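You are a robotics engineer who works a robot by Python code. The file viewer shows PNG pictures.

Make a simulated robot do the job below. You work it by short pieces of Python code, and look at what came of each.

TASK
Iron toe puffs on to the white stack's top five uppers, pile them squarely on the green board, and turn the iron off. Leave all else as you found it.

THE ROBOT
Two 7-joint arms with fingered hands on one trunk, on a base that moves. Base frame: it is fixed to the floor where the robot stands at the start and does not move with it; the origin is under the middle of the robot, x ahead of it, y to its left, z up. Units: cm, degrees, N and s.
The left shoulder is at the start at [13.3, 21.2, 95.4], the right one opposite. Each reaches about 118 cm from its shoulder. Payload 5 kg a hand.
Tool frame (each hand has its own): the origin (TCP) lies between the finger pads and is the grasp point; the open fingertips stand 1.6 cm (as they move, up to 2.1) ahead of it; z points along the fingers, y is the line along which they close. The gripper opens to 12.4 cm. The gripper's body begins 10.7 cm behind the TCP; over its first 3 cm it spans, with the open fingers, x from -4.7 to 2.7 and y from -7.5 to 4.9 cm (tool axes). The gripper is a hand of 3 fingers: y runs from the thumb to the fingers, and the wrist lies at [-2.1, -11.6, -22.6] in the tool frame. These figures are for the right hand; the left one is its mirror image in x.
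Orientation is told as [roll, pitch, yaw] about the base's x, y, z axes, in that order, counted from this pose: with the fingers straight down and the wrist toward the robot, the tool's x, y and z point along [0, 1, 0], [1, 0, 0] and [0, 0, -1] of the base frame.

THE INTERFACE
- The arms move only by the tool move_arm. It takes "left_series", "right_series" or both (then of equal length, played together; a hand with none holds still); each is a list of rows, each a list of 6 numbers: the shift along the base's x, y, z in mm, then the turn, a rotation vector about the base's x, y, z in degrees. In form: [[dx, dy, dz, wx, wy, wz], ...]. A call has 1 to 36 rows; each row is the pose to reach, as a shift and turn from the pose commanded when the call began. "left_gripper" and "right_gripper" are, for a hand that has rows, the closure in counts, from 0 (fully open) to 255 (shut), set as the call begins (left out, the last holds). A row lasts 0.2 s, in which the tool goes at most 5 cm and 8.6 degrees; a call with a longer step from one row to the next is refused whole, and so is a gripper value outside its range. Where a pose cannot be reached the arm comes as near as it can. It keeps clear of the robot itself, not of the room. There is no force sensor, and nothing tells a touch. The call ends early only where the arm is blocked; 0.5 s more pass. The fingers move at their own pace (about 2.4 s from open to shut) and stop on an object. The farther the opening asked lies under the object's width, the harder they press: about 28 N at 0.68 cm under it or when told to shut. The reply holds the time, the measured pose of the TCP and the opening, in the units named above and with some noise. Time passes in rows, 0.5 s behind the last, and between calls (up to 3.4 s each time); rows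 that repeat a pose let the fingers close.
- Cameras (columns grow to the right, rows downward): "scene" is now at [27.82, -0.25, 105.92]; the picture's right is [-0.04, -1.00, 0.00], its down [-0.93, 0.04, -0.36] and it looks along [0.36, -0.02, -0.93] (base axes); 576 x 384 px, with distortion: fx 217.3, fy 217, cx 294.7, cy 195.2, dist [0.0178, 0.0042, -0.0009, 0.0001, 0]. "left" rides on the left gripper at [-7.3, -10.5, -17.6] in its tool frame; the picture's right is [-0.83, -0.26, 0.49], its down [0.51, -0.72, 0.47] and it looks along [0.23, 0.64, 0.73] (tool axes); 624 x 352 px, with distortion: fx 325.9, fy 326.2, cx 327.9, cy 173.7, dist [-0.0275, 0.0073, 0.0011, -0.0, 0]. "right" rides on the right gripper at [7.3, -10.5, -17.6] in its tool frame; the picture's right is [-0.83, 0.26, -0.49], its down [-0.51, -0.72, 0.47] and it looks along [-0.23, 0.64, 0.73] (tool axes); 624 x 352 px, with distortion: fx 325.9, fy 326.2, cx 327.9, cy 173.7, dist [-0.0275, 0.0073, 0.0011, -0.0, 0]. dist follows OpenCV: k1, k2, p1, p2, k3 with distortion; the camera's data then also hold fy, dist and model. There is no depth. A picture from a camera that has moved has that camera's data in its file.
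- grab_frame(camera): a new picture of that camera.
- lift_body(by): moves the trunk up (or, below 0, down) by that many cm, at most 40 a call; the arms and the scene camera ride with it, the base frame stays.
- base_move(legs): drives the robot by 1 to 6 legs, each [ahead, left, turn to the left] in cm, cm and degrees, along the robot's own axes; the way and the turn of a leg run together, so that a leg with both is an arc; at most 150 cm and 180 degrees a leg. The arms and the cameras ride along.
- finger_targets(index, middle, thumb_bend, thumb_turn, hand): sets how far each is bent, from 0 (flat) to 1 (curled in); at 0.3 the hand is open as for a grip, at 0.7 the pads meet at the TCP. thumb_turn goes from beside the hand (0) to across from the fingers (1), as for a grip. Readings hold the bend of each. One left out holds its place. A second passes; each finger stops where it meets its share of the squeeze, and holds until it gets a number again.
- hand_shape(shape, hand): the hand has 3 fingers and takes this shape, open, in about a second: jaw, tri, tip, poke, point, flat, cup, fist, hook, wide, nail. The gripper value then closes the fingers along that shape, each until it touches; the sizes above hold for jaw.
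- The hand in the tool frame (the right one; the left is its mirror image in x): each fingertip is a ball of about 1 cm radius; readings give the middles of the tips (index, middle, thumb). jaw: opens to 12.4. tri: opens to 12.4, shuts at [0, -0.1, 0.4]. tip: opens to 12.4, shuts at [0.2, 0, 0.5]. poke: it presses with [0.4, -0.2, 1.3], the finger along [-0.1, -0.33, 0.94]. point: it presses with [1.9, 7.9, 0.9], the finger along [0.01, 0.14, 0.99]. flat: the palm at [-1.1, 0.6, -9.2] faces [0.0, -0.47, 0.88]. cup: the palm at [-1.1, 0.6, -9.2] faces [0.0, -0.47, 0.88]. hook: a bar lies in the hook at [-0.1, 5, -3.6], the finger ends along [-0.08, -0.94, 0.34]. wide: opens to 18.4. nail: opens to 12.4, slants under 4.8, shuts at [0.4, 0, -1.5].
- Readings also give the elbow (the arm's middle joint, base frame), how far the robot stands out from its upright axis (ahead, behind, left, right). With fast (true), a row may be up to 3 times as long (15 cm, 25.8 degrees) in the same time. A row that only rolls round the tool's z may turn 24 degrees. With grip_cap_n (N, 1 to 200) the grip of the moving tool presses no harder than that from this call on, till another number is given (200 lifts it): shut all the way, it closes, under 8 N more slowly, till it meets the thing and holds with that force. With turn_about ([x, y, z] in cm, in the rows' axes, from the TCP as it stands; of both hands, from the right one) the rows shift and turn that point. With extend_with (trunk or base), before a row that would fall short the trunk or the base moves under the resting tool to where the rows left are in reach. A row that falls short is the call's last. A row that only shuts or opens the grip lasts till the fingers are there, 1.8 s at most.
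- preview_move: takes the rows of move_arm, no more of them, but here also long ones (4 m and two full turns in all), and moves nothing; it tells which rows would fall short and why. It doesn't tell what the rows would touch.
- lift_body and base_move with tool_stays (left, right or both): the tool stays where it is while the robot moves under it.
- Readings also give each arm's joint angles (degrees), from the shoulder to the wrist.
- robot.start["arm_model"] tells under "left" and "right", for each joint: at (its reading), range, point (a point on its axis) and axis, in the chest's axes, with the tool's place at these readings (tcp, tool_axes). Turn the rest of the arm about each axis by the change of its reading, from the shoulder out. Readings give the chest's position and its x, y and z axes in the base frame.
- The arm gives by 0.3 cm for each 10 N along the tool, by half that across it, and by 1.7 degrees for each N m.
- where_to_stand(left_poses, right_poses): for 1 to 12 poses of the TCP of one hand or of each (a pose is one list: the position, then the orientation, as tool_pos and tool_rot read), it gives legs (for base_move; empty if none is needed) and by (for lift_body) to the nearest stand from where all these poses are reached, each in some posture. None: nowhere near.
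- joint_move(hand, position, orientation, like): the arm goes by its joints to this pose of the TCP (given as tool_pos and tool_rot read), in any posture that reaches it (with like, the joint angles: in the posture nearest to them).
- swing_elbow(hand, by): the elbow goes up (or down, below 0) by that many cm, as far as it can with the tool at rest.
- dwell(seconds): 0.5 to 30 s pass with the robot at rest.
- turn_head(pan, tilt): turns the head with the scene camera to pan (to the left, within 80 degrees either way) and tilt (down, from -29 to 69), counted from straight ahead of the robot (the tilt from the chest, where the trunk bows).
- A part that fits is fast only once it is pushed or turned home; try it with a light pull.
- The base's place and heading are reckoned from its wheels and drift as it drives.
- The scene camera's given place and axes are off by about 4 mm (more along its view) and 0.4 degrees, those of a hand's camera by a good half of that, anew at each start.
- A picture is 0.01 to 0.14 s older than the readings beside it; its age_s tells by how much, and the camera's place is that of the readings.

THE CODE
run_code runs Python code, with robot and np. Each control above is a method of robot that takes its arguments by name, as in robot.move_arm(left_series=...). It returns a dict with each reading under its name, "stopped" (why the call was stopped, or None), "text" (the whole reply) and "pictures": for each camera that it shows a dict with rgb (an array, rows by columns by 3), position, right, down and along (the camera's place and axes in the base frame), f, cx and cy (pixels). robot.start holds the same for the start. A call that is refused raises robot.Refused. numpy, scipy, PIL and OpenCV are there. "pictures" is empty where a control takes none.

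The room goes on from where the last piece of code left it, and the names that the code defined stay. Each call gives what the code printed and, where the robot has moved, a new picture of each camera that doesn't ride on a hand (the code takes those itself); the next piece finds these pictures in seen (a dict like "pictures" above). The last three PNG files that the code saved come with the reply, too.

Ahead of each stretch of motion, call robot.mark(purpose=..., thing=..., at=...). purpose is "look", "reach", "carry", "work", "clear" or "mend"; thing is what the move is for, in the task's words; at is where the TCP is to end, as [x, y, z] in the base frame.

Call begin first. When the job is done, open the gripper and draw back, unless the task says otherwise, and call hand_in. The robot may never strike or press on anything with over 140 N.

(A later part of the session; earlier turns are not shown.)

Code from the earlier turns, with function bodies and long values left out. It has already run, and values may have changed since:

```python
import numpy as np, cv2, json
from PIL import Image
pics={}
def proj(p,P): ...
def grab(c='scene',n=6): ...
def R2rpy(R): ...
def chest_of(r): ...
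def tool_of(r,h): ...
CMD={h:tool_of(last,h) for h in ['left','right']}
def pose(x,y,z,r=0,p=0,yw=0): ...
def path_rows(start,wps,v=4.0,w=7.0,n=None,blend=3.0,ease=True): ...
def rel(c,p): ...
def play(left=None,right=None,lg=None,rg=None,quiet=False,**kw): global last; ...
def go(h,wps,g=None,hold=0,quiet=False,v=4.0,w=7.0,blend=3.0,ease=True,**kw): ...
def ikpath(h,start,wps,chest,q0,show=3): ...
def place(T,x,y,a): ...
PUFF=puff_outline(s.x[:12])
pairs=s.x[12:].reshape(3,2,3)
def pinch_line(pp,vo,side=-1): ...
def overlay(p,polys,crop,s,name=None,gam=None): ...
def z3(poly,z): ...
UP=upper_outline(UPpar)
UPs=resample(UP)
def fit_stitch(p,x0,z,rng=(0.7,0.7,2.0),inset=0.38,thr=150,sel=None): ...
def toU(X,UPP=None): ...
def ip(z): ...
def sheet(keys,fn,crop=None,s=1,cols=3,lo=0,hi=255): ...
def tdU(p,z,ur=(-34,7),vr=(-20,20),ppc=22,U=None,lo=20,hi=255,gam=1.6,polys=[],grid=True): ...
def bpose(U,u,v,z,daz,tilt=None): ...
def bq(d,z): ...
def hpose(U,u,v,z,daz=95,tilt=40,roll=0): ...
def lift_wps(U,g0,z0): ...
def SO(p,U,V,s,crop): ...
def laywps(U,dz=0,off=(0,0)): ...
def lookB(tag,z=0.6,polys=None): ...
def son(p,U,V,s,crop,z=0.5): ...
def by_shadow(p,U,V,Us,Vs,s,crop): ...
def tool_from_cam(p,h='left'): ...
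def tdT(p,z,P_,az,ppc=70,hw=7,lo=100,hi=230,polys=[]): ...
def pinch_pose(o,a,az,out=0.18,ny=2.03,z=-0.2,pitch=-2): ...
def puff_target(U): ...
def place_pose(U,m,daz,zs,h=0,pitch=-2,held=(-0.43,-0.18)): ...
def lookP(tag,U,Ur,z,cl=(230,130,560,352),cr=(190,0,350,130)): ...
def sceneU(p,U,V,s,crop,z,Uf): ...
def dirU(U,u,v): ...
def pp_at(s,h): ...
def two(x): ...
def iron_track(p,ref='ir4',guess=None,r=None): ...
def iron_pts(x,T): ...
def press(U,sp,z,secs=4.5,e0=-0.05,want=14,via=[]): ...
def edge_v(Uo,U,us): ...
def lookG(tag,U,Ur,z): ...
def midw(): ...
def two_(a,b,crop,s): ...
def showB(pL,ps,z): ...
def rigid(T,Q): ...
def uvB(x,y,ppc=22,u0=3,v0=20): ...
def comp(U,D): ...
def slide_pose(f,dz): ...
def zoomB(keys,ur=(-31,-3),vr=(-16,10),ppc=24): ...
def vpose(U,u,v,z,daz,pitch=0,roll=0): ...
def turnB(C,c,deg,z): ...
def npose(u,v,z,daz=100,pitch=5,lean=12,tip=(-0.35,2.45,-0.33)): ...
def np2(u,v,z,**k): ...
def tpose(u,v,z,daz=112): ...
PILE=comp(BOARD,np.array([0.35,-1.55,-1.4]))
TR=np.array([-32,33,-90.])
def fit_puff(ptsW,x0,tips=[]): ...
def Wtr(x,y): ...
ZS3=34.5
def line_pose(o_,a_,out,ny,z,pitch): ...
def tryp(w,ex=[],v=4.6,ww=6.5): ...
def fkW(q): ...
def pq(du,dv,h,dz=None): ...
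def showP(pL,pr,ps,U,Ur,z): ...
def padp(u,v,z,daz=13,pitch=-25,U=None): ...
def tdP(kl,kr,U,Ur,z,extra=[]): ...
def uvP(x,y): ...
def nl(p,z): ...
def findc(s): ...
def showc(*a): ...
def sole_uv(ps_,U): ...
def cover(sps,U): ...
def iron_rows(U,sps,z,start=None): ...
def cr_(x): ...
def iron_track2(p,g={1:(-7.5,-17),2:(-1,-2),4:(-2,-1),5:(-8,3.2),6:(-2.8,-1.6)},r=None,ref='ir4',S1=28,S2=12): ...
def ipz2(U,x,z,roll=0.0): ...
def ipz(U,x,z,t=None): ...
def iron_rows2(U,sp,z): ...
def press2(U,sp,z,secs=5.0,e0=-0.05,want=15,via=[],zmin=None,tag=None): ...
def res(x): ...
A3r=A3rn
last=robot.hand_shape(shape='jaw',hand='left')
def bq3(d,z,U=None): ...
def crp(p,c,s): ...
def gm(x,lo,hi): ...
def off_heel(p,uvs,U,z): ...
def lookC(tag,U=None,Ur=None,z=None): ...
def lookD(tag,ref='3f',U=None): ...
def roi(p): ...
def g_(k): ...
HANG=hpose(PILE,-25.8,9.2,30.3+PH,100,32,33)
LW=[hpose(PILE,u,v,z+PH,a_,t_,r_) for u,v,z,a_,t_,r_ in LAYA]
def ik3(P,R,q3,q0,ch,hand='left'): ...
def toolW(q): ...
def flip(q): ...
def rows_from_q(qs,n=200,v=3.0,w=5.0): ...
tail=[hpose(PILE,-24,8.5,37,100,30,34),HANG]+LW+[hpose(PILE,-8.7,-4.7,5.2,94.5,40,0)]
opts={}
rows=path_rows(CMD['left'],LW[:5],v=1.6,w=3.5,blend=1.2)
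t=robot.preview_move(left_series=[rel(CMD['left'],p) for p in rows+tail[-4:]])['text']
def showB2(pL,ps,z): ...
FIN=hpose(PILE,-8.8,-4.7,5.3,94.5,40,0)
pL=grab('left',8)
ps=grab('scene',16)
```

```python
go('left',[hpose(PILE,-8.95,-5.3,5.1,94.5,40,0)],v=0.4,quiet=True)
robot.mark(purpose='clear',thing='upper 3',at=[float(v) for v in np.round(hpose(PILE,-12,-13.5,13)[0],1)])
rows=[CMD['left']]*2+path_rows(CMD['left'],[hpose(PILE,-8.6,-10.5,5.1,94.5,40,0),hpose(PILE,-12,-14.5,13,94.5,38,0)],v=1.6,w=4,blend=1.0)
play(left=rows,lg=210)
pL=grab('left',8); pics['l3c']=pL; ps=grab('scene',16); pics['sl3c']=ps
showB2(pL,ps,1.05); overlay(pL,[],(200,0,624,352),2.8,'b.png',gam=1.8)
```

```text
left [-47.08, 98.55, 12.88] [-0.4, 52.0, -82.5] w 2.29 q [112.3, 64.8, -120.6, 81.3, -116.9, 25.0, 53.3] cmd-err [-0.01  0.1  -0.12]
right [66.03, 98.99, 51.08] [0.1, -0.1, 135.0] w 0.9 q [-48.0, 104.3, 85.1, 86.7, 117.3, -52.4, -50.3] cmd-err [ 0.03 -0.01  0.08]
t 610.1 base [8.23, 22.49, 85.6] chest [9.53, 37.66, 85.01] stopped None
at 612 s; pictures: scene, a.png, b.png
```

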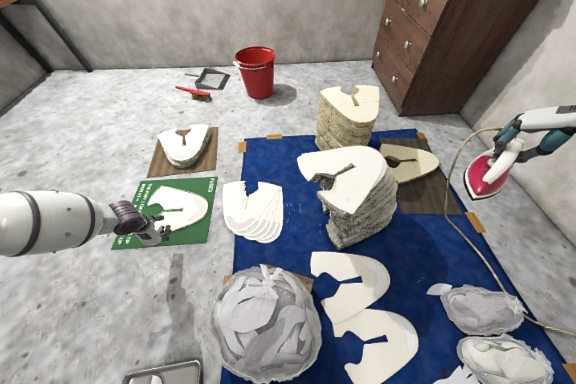

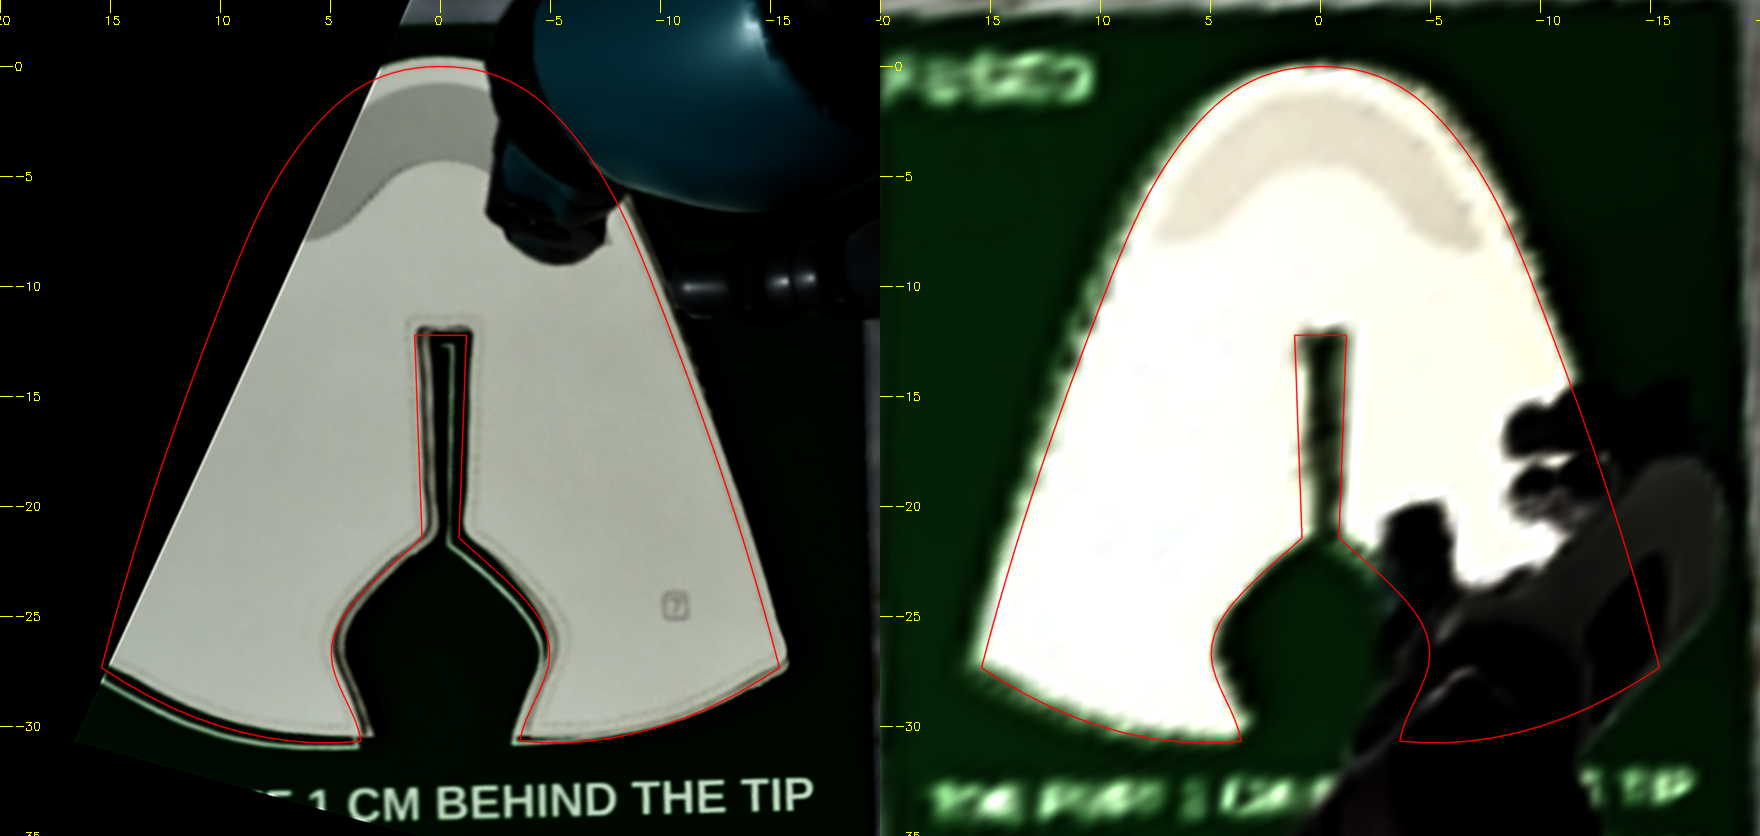

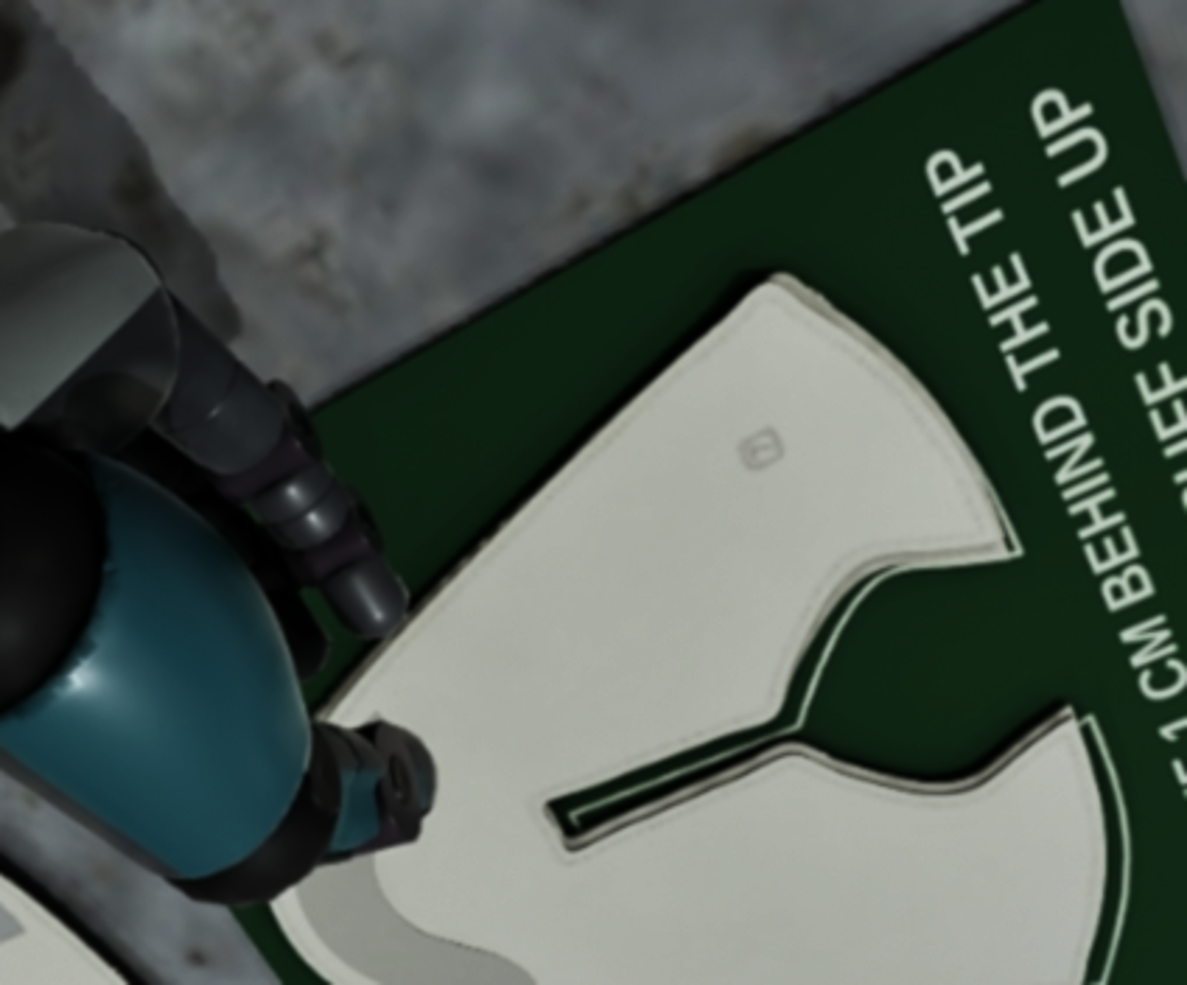

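```python
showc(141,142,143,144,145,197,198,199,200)
out=[]
C=np.array([-30,28,0.3])
for k,p in pics.items():
    try:
        uv=proj(p,C)[0]; H,W=p['rgb'].shape[:2]; d=np.array(p['position'])-C
        if 20<uv[0]<W-20 and 15<uv[1]<H-15 and np.linalg.norm(d)<45 and np.dot(-d,p['along'])>0: out.append(k)
    except Exception as e: pass
print(out)
pl=[(place(PUFF,*pairs[2][1]),(255,0,0)),(place(PUFF,*pairs[2][0]),(0,0,255))]
Image.fromarray(np.hstack([tdU(pics[k],0.35,ur=(-14,14),vr=(-13,13),ppc=32,U=np.array(TR),polys=pl,lo=60,hi=240,gam=1.2) for k in (out[-1],'t3a')])).save('a.png')
```

```text
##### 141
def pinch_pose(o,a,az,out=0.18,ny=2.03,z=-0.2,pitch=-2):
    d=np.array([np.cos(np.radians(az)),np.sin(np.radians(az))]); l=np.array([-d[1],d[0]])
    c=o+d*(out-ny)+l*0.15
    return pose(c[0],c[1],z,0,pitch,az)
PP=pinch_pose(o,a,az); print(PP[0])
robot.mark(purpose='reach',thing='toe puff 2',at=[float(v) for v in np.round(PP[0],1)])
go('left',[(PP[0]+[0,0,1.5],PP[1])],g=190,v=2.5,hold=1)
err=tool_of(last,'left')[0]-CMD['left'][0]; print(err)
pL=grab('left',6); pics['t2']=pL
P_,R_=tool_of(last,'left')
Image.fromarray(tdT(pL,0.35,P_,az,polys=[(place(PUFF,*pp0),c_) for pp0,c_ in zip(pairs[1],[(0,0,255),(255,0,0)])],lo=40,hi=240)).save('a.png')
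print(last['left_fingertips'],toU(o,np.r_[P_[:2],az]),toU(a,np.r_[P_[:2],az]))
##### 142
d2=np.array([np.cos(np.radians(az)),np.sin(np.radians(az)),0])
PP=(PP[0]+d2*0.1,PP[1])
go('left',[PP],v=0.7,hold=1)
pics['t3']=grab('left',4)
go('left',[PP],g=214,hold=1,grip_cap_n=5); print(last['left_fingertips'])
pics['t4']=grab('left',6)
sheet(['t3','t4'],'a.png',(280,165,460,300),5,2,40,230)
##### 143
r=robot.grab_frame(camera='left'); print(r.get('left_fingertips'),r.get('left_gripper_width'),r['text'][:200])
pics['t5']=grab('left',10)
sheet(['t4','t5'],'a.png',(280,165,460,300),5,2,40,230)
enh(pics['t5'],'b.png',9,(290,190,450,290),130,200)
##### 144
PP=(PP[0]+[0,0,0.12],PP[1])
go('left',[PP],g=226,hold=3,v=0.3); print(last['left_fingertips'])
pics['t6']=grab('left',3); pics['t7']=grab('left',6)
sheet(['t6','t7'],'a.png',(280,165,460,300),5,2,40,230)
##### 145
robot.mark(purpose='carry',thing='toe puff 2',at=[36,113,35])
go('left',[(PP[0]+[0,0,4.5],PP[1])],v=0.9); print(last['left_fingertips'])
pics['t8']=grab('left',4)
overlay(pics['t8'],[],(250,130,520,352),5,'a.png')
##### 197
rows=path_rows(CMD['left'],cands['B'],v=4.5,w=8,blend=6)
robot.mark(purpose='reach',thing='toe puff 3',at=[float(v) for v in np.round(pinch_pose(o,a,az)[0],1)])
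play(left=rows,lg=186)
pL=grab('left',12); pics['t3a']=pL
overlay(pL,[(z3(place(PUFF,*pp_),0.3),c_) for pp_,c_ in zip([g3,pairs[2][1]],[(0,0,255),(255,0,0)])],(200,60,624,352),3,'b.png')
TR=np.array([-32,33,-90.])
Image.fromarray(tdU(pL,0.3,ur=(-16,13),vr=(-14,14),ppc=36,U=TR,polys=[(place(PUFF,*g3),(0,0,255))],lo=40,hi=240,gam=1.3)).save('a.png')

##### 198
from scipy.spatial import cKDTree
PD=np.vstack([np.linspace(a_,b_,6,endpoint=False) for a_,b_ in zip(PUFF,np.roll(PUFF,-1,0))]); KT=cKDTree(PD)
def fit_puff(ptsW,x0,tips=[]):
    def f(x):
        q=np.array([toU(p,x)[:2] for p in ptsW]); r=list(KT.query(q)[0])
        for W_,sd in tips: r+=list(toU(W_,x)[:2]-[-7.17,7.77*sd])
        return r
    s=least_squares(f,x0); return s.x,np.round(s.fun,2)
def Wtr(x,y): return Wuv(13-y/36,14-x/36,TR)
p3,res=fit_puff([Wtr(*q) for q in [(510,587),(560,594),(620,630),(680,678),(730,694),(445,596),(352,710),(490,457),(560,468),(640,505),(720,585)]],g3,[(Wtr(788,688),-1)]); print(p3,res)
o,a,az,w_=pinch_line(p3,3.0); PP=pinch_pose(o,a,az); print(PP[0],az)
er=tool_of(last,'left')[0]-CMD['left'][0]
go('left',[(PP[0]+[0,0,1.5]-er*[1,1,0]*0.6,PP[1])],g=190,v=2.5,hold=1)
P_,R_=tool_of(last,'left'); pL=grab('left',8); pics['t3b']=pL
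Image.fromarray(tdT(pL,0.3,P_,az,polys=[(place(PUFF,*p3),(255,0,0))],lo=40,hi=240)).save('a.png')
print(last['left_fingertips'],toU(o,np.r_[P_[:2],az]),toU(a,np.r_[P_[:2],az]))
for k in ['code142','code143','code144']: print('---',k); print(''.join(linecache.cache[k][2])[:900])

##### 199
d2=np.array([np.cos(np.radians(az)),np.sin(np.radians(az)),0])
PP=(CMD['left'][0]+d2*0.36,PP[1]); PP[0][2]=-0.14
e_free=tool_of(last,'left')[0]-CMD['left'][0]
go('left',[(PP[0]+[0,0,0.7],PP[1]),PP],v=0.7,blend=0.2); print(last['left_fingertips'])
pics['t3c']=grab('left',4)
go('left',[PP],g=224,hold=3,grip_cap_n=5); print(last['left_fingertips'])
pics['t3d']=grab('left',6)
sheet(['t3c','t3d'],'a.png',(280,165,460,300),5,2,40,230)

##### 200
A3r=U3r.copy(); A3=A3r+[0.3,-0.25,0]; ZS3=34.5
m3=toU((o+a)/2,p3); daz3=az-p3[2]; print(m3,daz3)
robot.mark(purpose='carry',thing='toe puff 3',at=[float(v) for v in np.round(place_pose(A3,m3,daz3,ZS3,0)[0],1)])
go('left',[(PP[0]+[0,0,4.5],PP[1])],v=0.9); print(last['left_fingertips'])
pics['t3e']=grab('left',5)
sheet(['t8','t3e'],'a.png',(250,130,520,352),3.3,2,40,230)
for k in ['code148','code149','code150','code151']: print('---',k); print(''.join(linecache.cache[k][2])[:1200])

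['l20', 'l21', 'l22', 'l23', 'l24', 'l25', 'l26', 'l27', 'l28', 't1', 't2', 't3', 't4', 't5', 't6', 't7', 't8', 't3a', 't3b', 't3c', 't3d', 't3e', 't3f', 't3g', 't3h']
at 612 s; pictures: a.png
```

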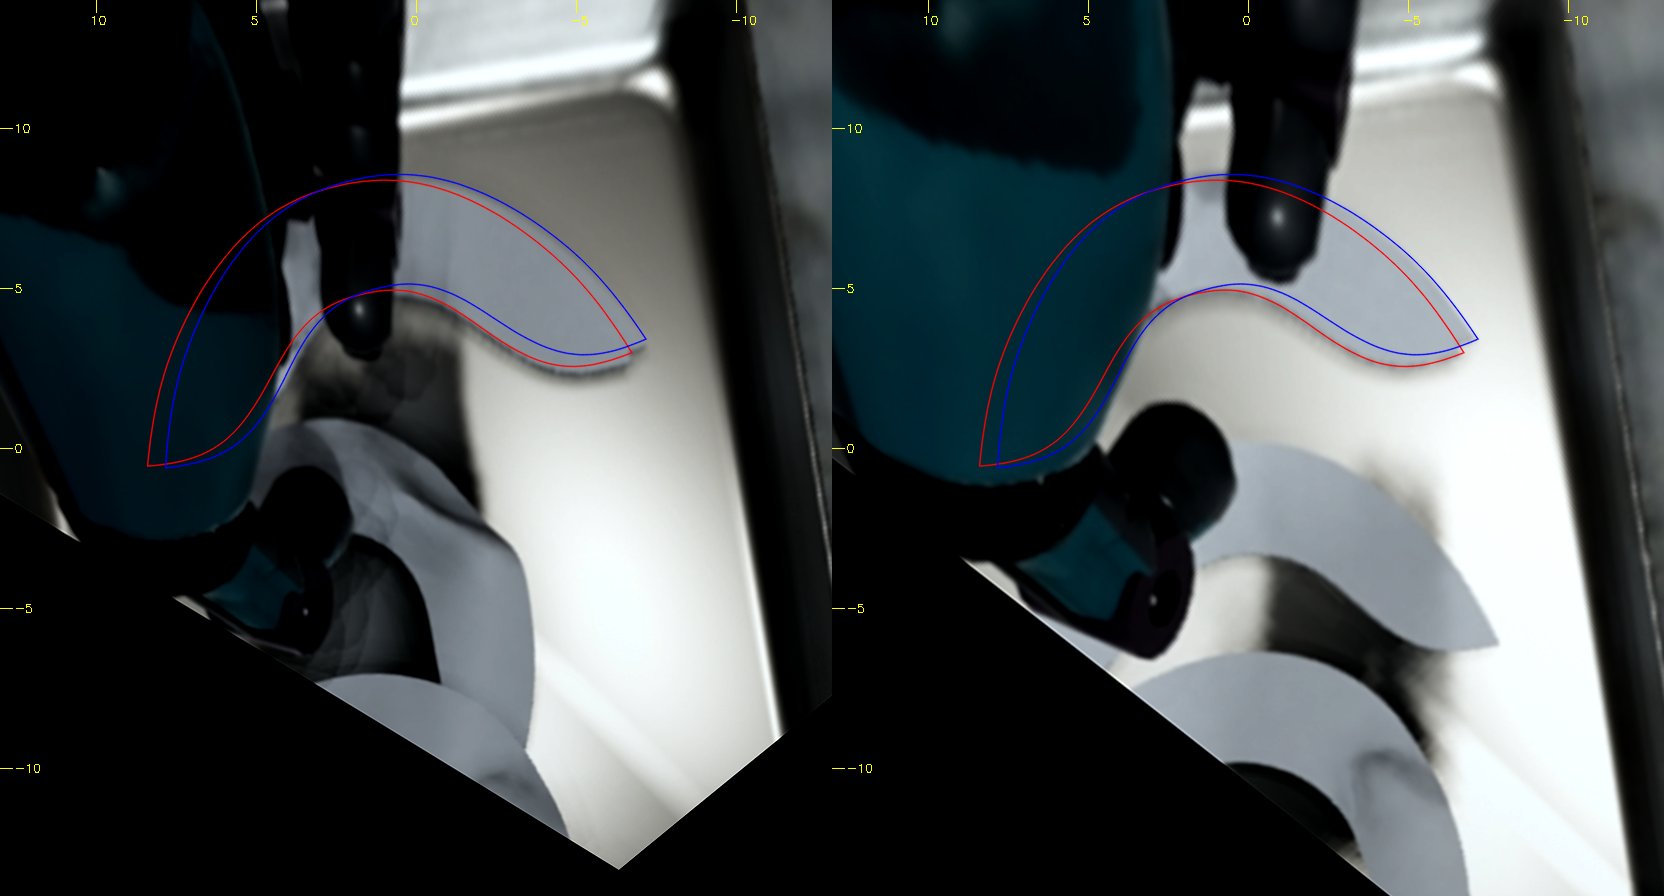

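```python
pr=grab('right',16); pics['rs4']=pr; ZS4=34.3
A4r,sc,md=fit_stitch(pr,A3r,ZS4,rng=(0.9,0.9,3),sel=UPs[:,0]>-18); print(A4r,sc,md)
A4f,sc,md=fit_stitch(pr,A3r,ZS4,rng=(0.9,0.9,3)); print(A4f,sc,md)
Image.fromarray(tdU(pr,ZS4,ur=(-32,4),vr=(-17,15),ppc=30,U=A4r,polys=[(place(UP,*A4r),(255,0,0))],lo=150,hi=255,gam=1.5)).save('a.png')
A4=A4r+[0.45,-0.2,0]
p4=np.array(pairs[2][1]); o,a,az,w_=pinch_line(p4,3.0); PP=pinch_pose(o,a,az); print(np.round(PP[0],2),az)
HV=(PP[0]+[0,0.8,8],PP[1])
w=[pose(-46,75,20,0,28,-90),pose(-38,47,15,0,5,-103),HV]
m4=toU((o+a)/2,p4); daz4=az-p4[2]; hov=place_pose(A4,m4,daz4,ZS4,3.5); print(m4,daz4,hov[0],R2rpy(hov[1]))
w2=[pose(-34,40,15,0,-2,-100),pose(-38,68,30,0,-2,-68),pose(-22,92,46,0,-2,-30),pose(8,105,49,0,-2,0),(hov[0]+[-6,-2,6],hov[1]),hov]
q0=np.array(last['left_joint angles']); ch=chest_of(last)
ikpath('left',CMD['left'],w+[PP]+w2,ch,q0,show=4)
rows=path_rows(CMD['left'],w,v=4.5,w=8,blend=6)
print(len(rows),robot.preview_move(left_series=[rel(CMD['left'],p) for p in rows+[PP]+w2])['text'][:200])
```

```text
[ 40.2  120.    36.15] -448.06055675043615 -62.435822491910045
[ 40.19 119.91  36.  ] -761.700753822754 -83.52429135942307
[-31.99  26.59  -0.2 ] -106.25239357026
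[-2.24 -2.2 ] -29.43284101400353 [ 39.48 116.56  37.48] [ 0.   -2.    6.72]
0 [-47.  94.  14.] [ -0.  47. -84.] [ 115.   69. -122.   88. -113.   29.   48.] err 0.0 0.0 dq 7 el [-54.  61.  74.]
4 [-46.  75.  20.] [ -0.  28. -90.] [ 119.   85. -125.  107. -106.   48.   33.] err 0.0 0.0 dq 4 el [-58.  51.  79.]
8 [-41.  56.  17.] [ -1.  12. -99.] [ 112.   84. -132.  117. -116.   54.   39.] err 0.0 0.0 dq 3 el [-58.  50.  78.]
12 [-35.  37.  12.] [  -0.    2. -105.] [  95.   72. -138.  119. -130.   51.   57.] err 0.0 0.0 dq 6 el [-55.  55.  70.]
16 [-32.  27.   1.] [   0.   -2. -106.] [  79.   56. -136.  104. -135.   44.   69.] err 0.0 0.0 dq 5 el [-49.  56.  58.]
20 [-34.  40.  15.] [  0.  -2. -99.] [ 100.   75. -135.  121. -119.   56.   52.] err 0.0 0.0 dq 5 el [-56.  54.  73.]
24 [-37.  58.  24.] [ -0.  -2. -80.] [ 115.   86. -123.  118.  -89.   70.   42.] err 0.0 0.0 dq 7 el [-58.  50.  79.]
28 [-34.  74.  34.] [  0.  -2. -59.] [ 125.   82. -113.  109.  -68.   78.   53.] err 0.0 0.0 dq 6 el [-58.  53.  80.]
32 [-25.  88.  43.] [  0.  -2. -36.] [ 133.   73. -106.  103.  -56.   75.   77.] err 0.0 0.0 dq 6 el [-55.  62.  81.]
36 [-9. 98. 47.] [ -0.  -2. -17.] [ 135.   59. -104.  100.  -55.   59.  104.] err 0.0 0.0 dq 7 el [-48.  72.  82.]
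40 [ 10. 106.  49.] [-0. -2.  0.] [ 138.   40. -107.   93.  -60.   43.  131.] err 0.0 0.0 dq 6 el [-36.  82.  83.]
44 [ 28. 112.  45.] [-0. -2.  5.] [ 134.   17. -106.   70.  -61.   40.  138.] err 0.0 0.0 dq 7 el [-19.  88.  80.]
47 [ 39. 117.  37.] [ 0. -2.  7.] [ 125.   -3. -103.   40.  -58.   44.  128.] err 0.0 0.0 dq 13 el [-2. 86. 73.]
19 every row is in reach
left fingertips at the last pose, as now bent (base frame): [[41.7, 116.0, 36.9], [41.4, 118.5, 36.9], [37.3, 116.4, 37.0]]
at 612 s; pictures: scene, a.png
```

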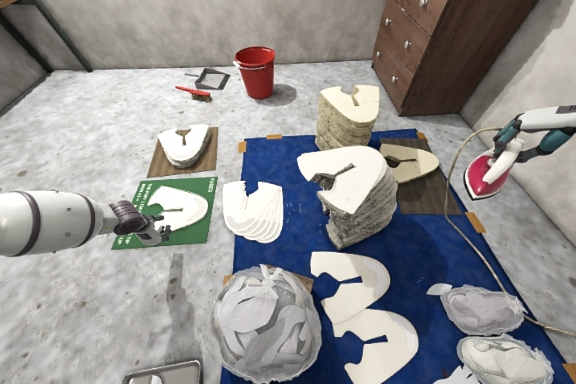

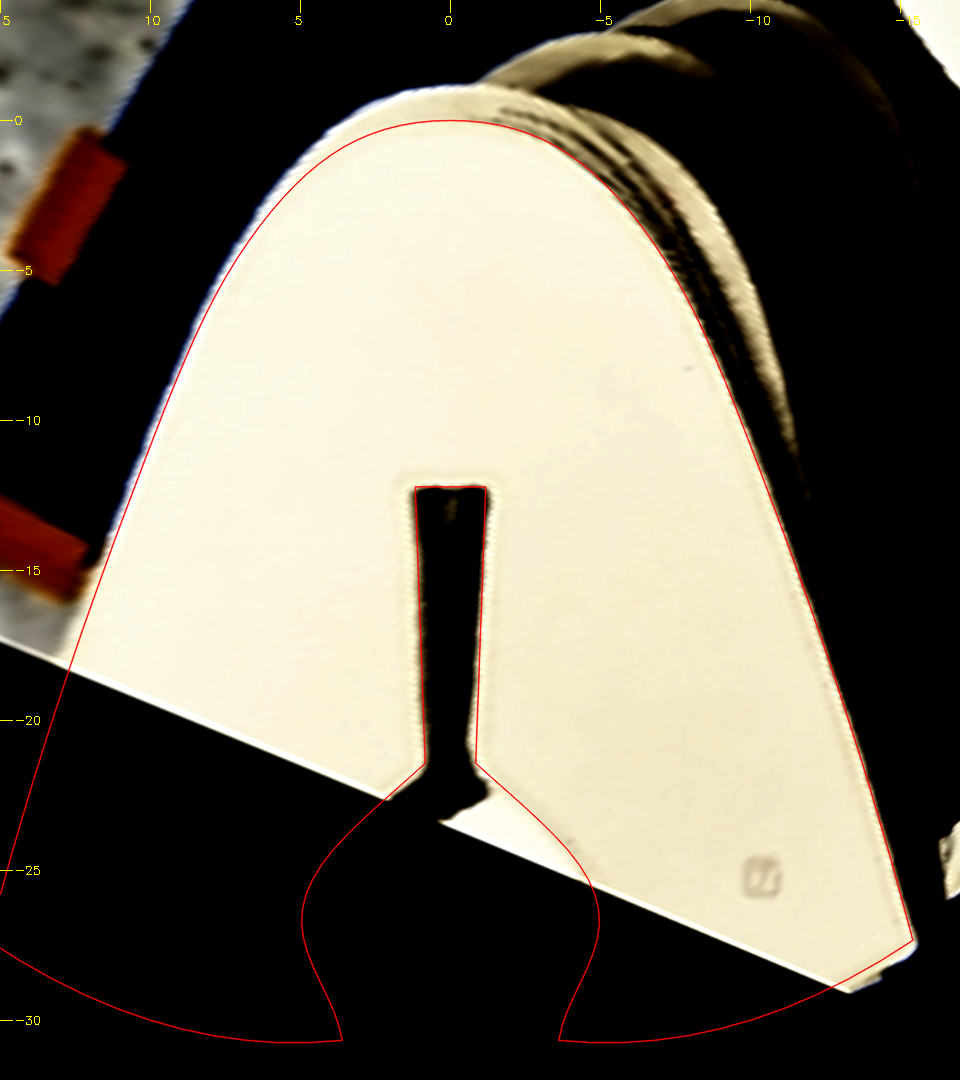

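```python
A4r=np.array([40.2,119.97,36.1]); A4=A4r+[0.4,-0.22,0]
robot.mark(purpose='reach',thing='toe puff 4',at=[float(v) for v in np.round(PP[0],1)])
last=robot.hand_shape(shape='nail',hand='left')
HV=(PP[0]+[0,0.6,7],PP[1]); w=[pose(-46,75,20,0,28,-90),pose(-38,47,15,0,5,-103),HV]
rows=path_rows(CMD['left'],w,v=4.5,w=8,blend=6)
play(left=rows,lg=188)
pL=grab('left',14); pics['t4a']=pL
pl=[(place(PUFF,*pairs[2][1]),(255,0,0)),(place(PUFF,*pairs[2][0]),(0,0,255))]
Image.fromarray(tdU(pL,0.35,ur=(-14,14),vr=(-13,13),ppc=40,U=np.array(TR),polys=pl,lo=60,hi=240,gam=1.2)).save('a.png')
overlay(pL,[],(250,100,624,352),3.5,'b.png')
```

```text
left [-31.94, 27.36, 6.79] [0.2, -2.0, -106.4] w 3.34 q [76.0, 63.9, -129.3, 113.2, -138.2, 51.2, 65.9] cmd-err [ 0.05  0.17 -0.01]
right [66.02, 98.98, 51.09] [0.1, -0.1, 135.0] w 0.85 q [-48.0, 104.3, 85.1, 86.7, 117.3, -52.4, -50.3] cmd-err [ 0.02 -0.02  0.09]
t 617.3 base [8.23, 22.49, 85.6] chest [9.52, 37.65, 85.03] stopped None
at 617 s; pictures: scene, a.png, b.png
```

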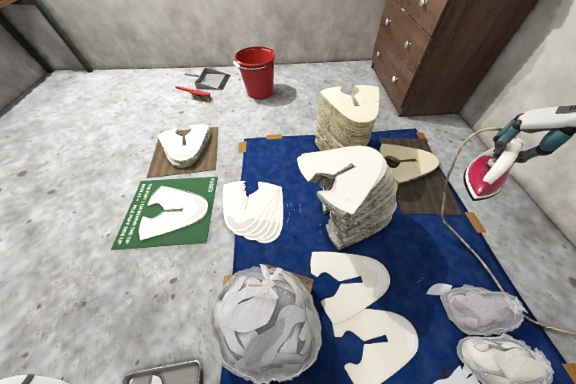

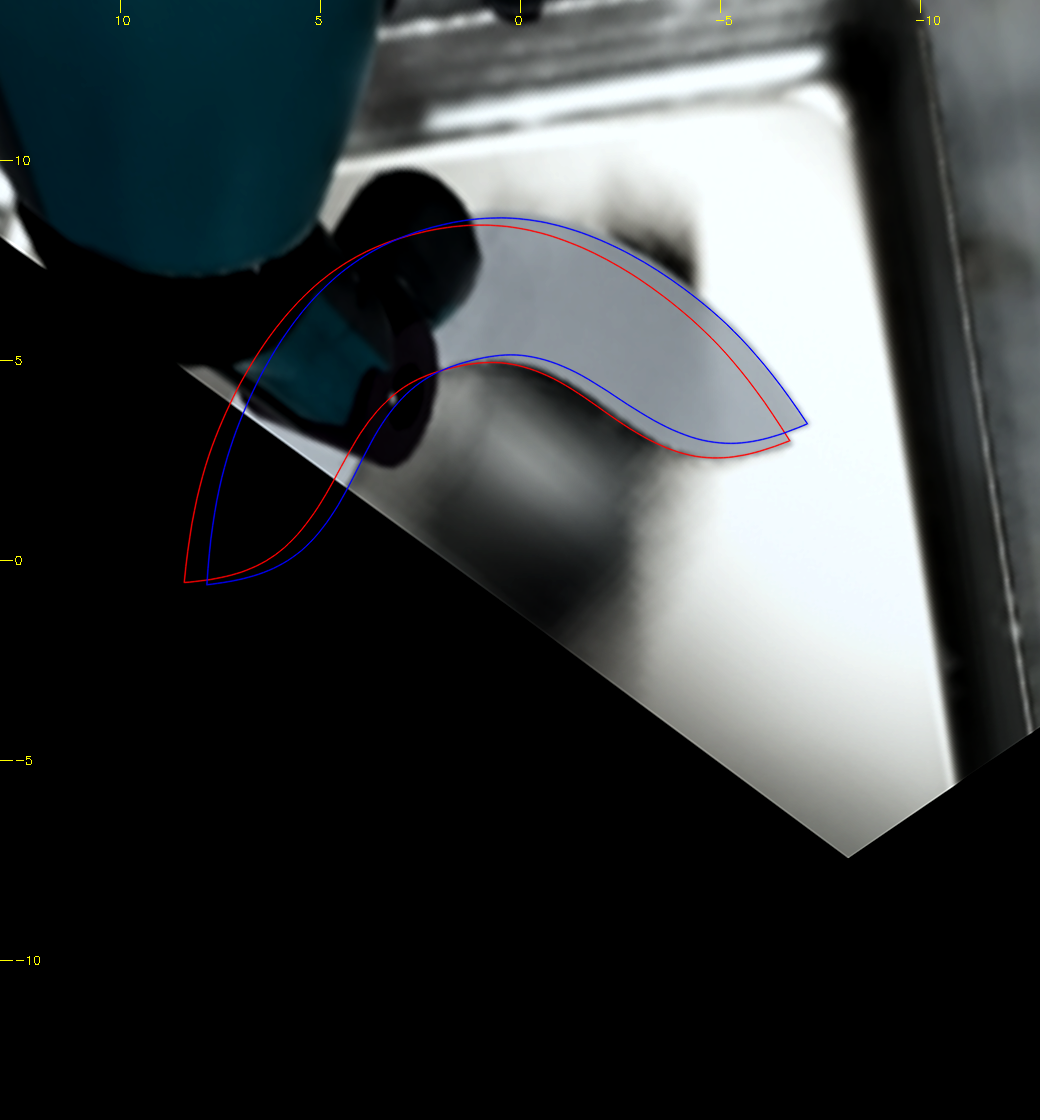

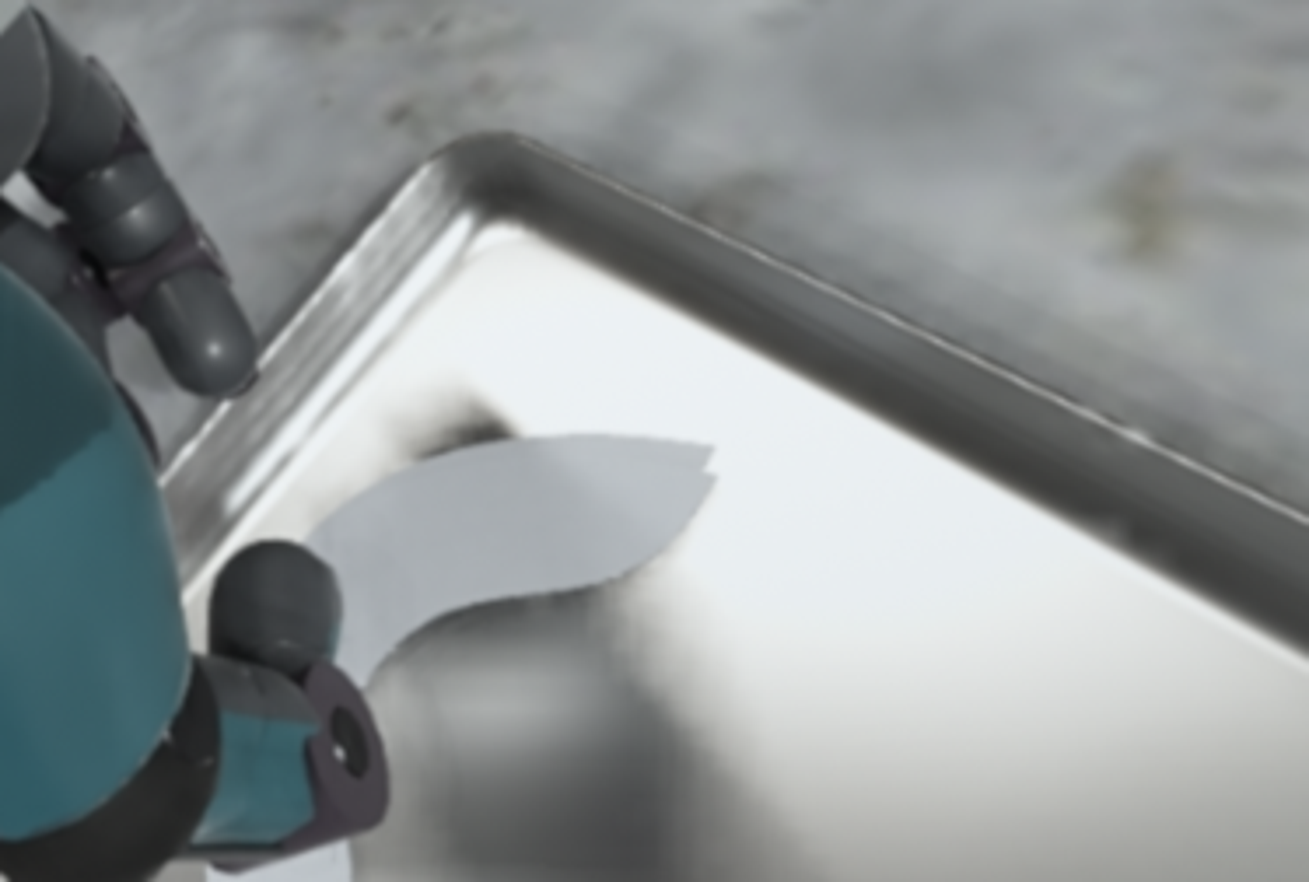

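```python
d2=np.array([np.cos(np.radians(az)),np.sin(np.radians(az)),0])
go('left',[(PP[0]+d2*0.1+[0,0,1.5],PP[1])],g=190,v=2.2,hold=1)
pL=grab('left',8); pics['t4b']=pL; P_,R_=tool_of(last,'left')
o2,a2,az2,_=pinch_line(np.array(pairs[1][1]),3.0)
def toolP(p):
    Rc=np.array([p['right'],p['down'],p['along']]).T; return Rc
print(last['left_fingertips'],np.round(toU(o,np.r_[P_[:2],az]),2),np.round(toU(a,np.r_[P_[:2],az]),2))
Image.fromarray(np.hstack([tdT(pics['t2'],0.35,np.r_[o2,0],az2,ppc=60,polys=[(place(PUFF,*pp0),c_) for pp0,c_ in zip(pairs[1],[(0,0,255),(255,0,0)])],lo=40,hi=240),tdT(pL,0.35,np.r_[o,0],az,ppc=60,polys=[(place(PUFF,*pp0),c_) for pp0,c_ in zip(pairs[2],[(0,0,255),(255,0,0)])],lo=40,hi=240)])).save('a.png')
sheet(['t2','t4b'],'b.png',(280,165,460,300),5,2,40,230)
```

```text
left [-32.07, 26.66, 1.36] [0.2, -2.0, -106.4] w 3.25 q [69.9, 59.6, -124.0, 104.7, -136.4, 48.6, 63.2] cmd-err [-0.05  0.17  0.06]
right [66.03, 98.98, 51.1] [0.1, -0.1, 135.0] w 0.85 q [-47.9, 104.2, 85.1, 86.8, 117.3, -52.6, -50.3] cmd-err [ 0.03 -0.02  0.1 ]
t 618.7 base [8.23, 22.49, 85.6] chest [9.48, 37.6, 84.83] stopped None
[[-0.39, 2.58, -1.62], [1.25, -0.5, -5.78], [-0.28, -2.69, -1.73]] [ 1.9  -0.05] [-1.47 -0.05]
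at 619 s; pictures: scene, a.png, b.png
```

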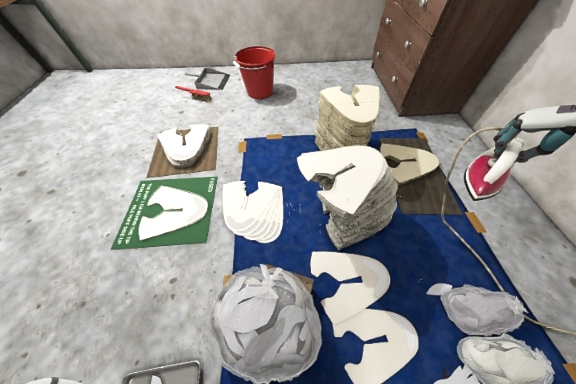

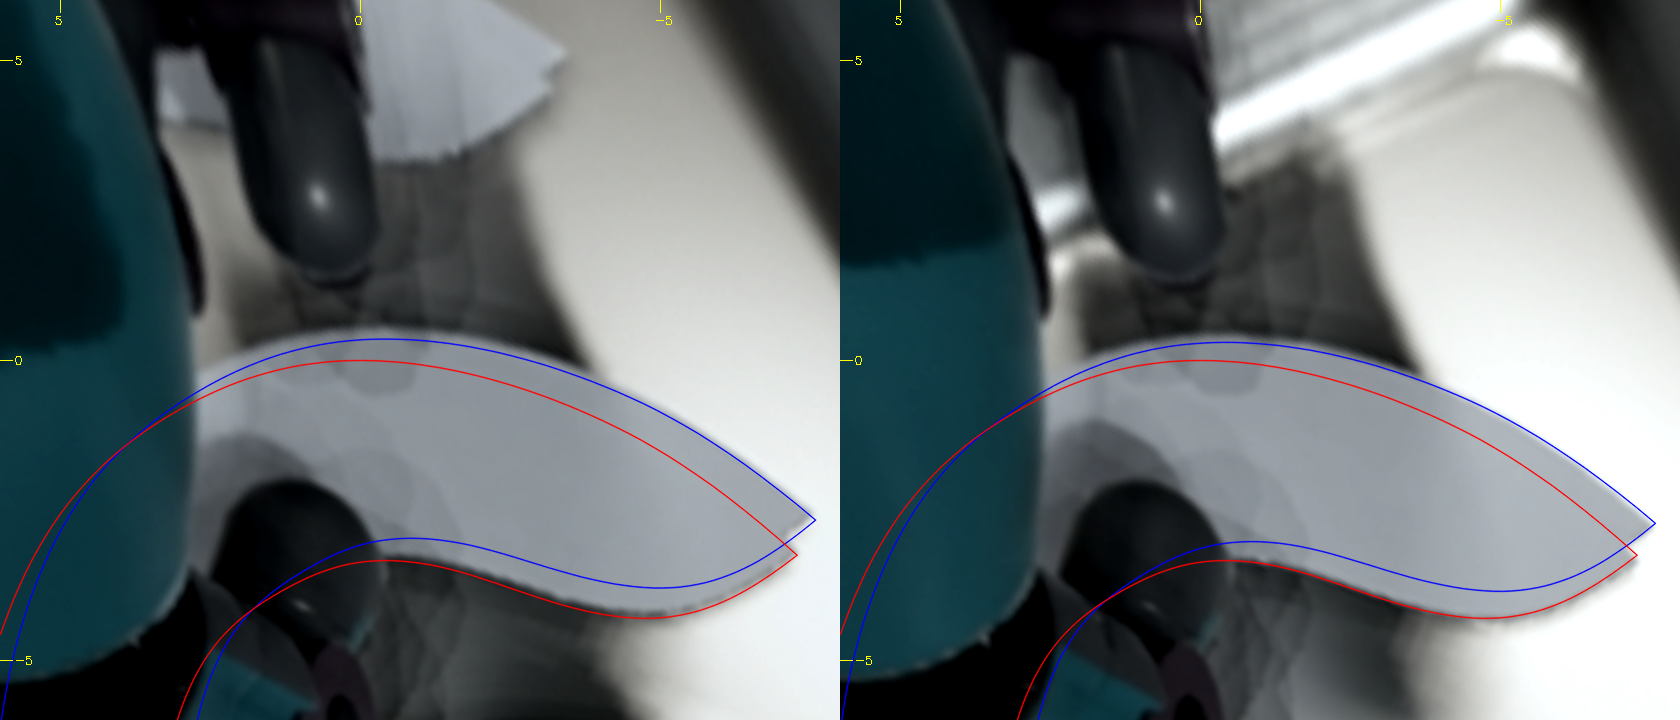

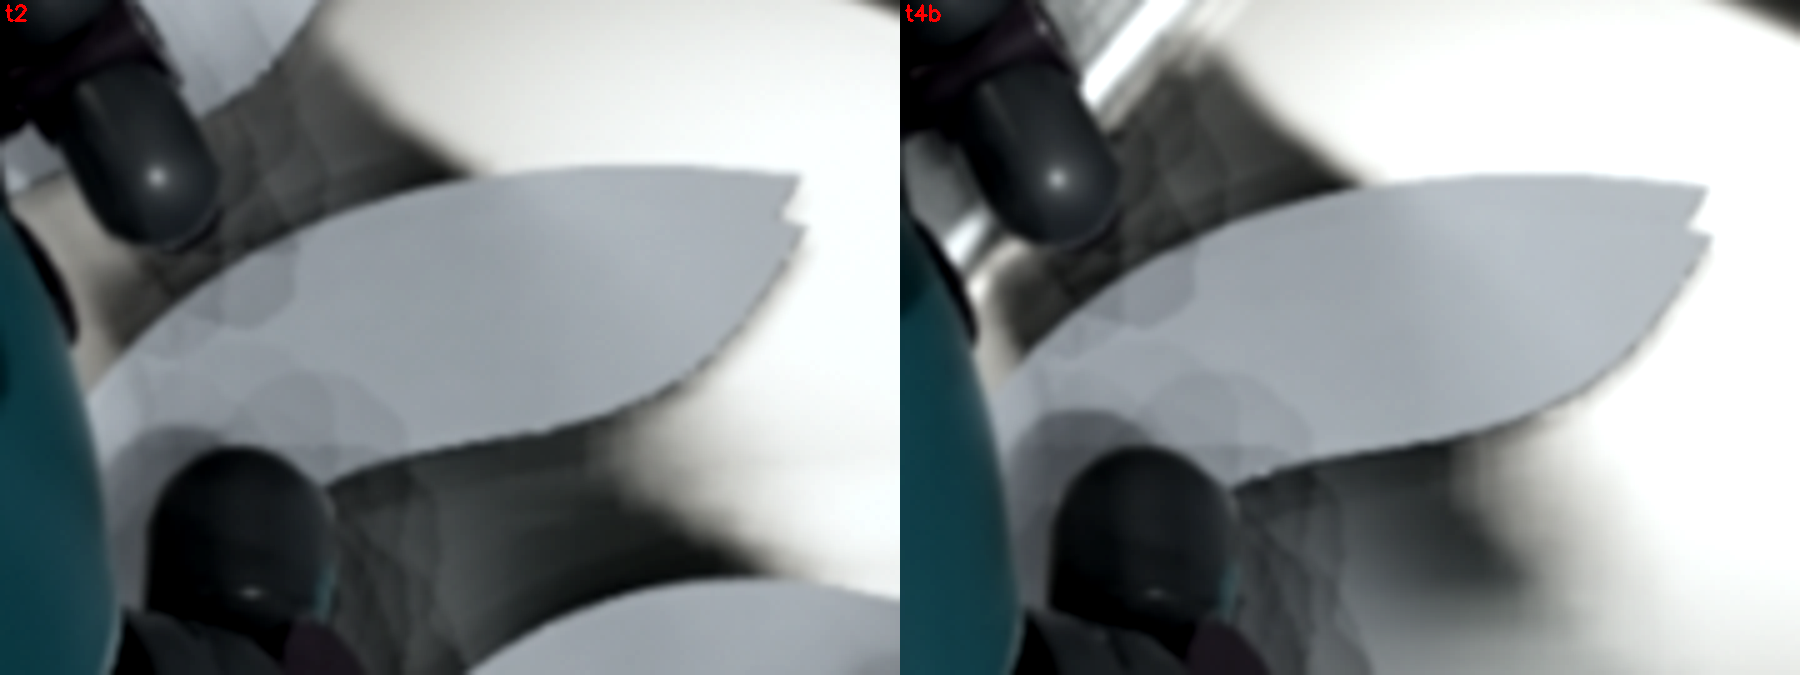

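```python
PP4=(PP[0]+d2*0.1+[0,0,-0.03],PP[1])
go('left',[PP4],v=0.7,hold=1)
pics['t4c']=grab('left',4)
go('left',[PP4],g=214,hold=1,grip_cap_n=5); print(last['left_fingertips'])
pics['t4d']=grab('left',8)
sheet(['t3','t4c','t5','t4d'],'a.png',(280,165,460,300),4.6,2,40,230)
```

```text
left [-32.06, 26.49, -0.23] [0.1, -1.9, -106.3] w 3.24 q [70.0, 58.0, -124.8, 102.5, -135.6, 47.3, 63.3] cmd-err [-0.04 -0.    0.  ]
right [66.04, 98.98, 51.08] [0.1, -0.1, 135.0] w 0.85 q [-48.0, 104.3, 85.1, 86.7, 117.3, -52.5, -50.3] cmd-err [ 0.04 -0.02  0.08]
t 620.2 base [8.23, 22.49, 85.6] chest [9.5, 37.58, 84.88] stopped None
left [-32.06, 26.48, -0.23] [0.1, -1.9, -106.3] w 2.71 q [70.0, 58.0, -124.8, 102.5, -135.6, 47.3, 63.3] cmd-err [-0.04 -0.01  0.  ]
right [66.04, 98.98, 51.08] [0.1, -0.1, 135.0] w 0.85 q [-48.0, 104.3, 85.1, 86.7, 117.3, -52.5, -50.3] cmd-err [ 0.04 -0.02  0.08]
t 620.8 base [8.23, 22.49, 85.6] chest [9.5, 37.58, 84.88] stopped None
[[-0.47, 2.12, -1.53], [1.25, -0.5, -5.78], [-0.29, -2.33, -1.71]]
at 621 s; pictures: scene, a.png
```

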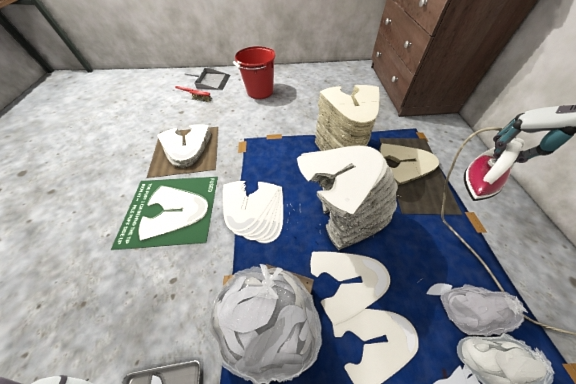

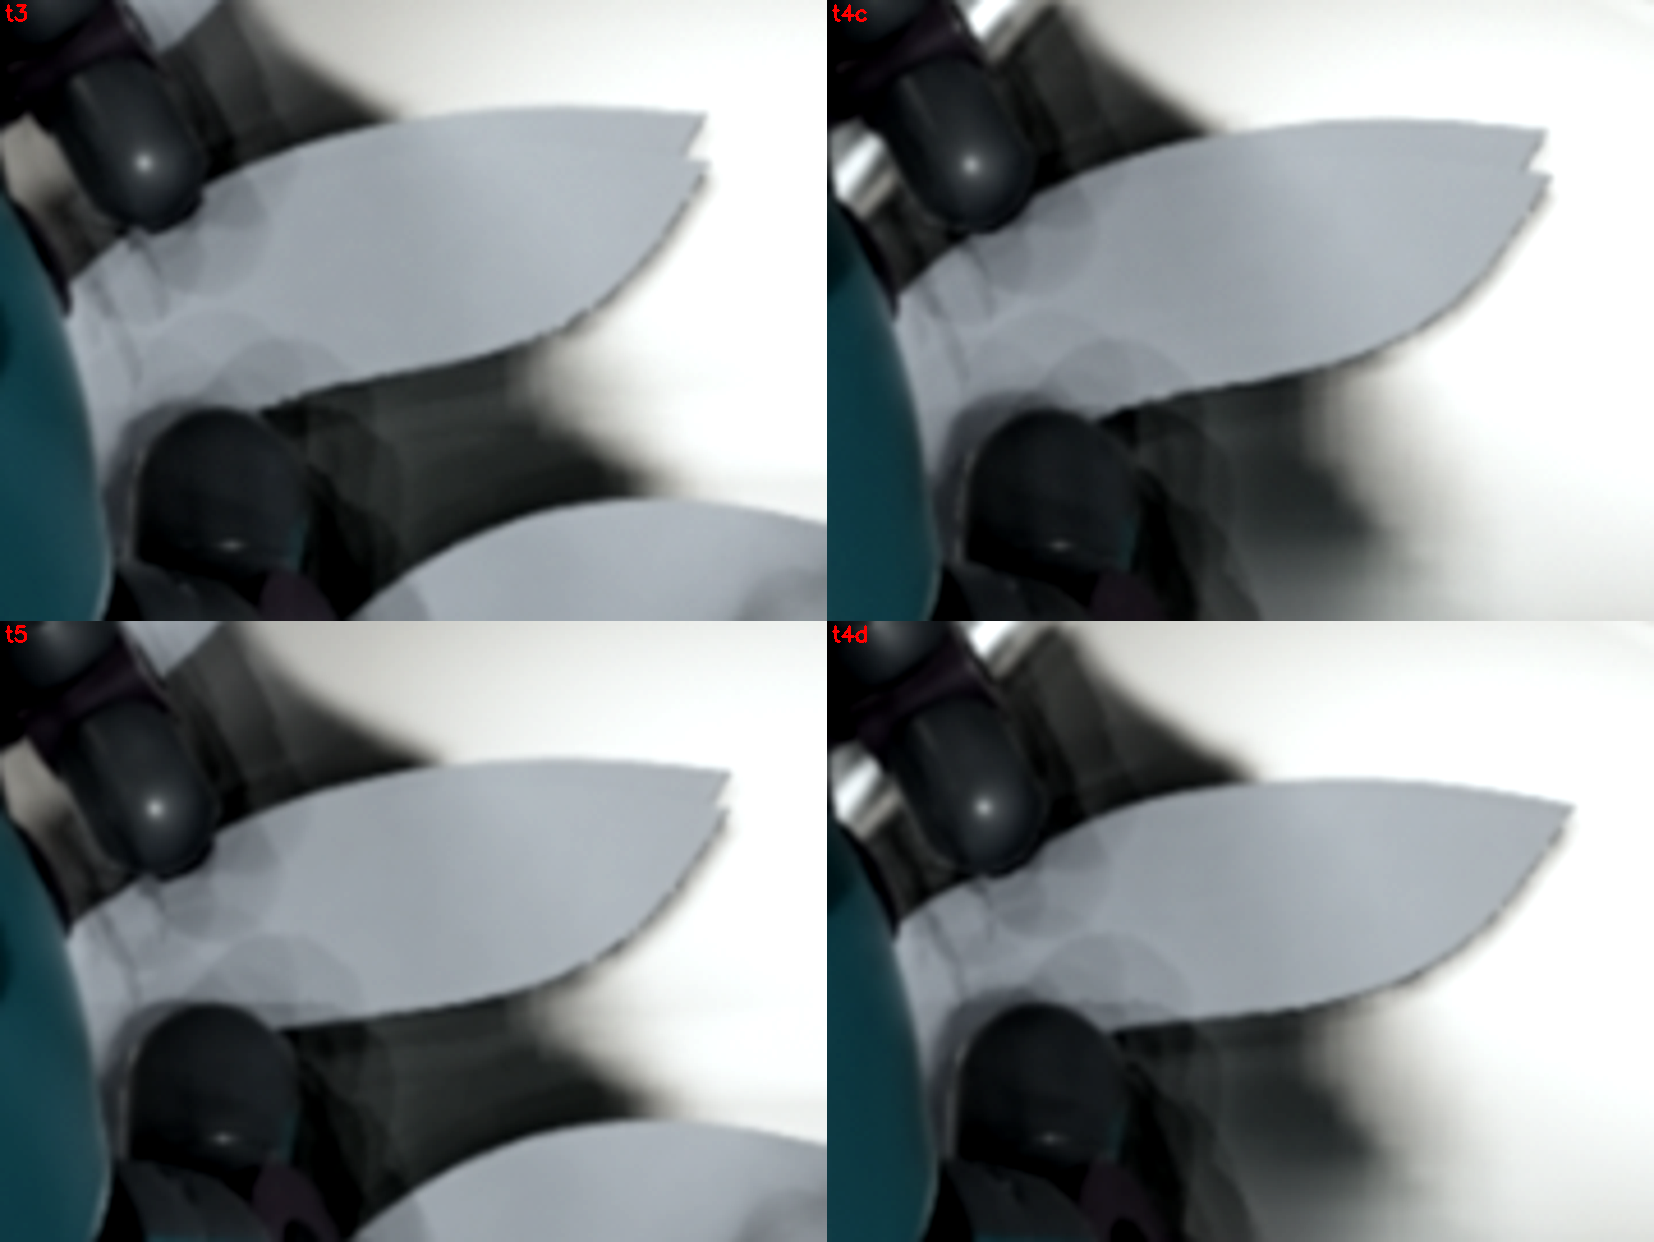

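```python
PP4=(PP4[0]+[0,0,0.14],PP4[1])
go('left',[PP4],g=226,hold=3,v=0.3); print(last['left_fingertips'])
pics['t4e']=grab('left',8)
sheet(['t7','t4e'],'a.png',(280,165,460,300),5,2,40,230)
```

```text
left [-32.16, 26.46, -0.22] [0.1, -2.0, -106.4] w 1.63 q [70.1, 57.9, -124.8, 102.4, -135.4, 47.3, 63.0] cmd-err [-0.14 -0.03 -0.13]
right [66.03, 98.98, 51.1] [0.1, -0.1, 135.0] w 0.85 q [-48.0, 104.3, 85.1, 86.7, 117.3, -52.5, -50.3] cmd-err [ 0.03 -0.02  0.1 ]
t 622.1 base [8.23, 22.49, 85.6] chest [9.48, 37.59, 84.88] stopped None
[[-0.61, 1.48, -1.64], [1.32, -0.46, -6.82], [-0.31, -2.01, -1.73]]
at 622 s; pictures: scene, a.png
```

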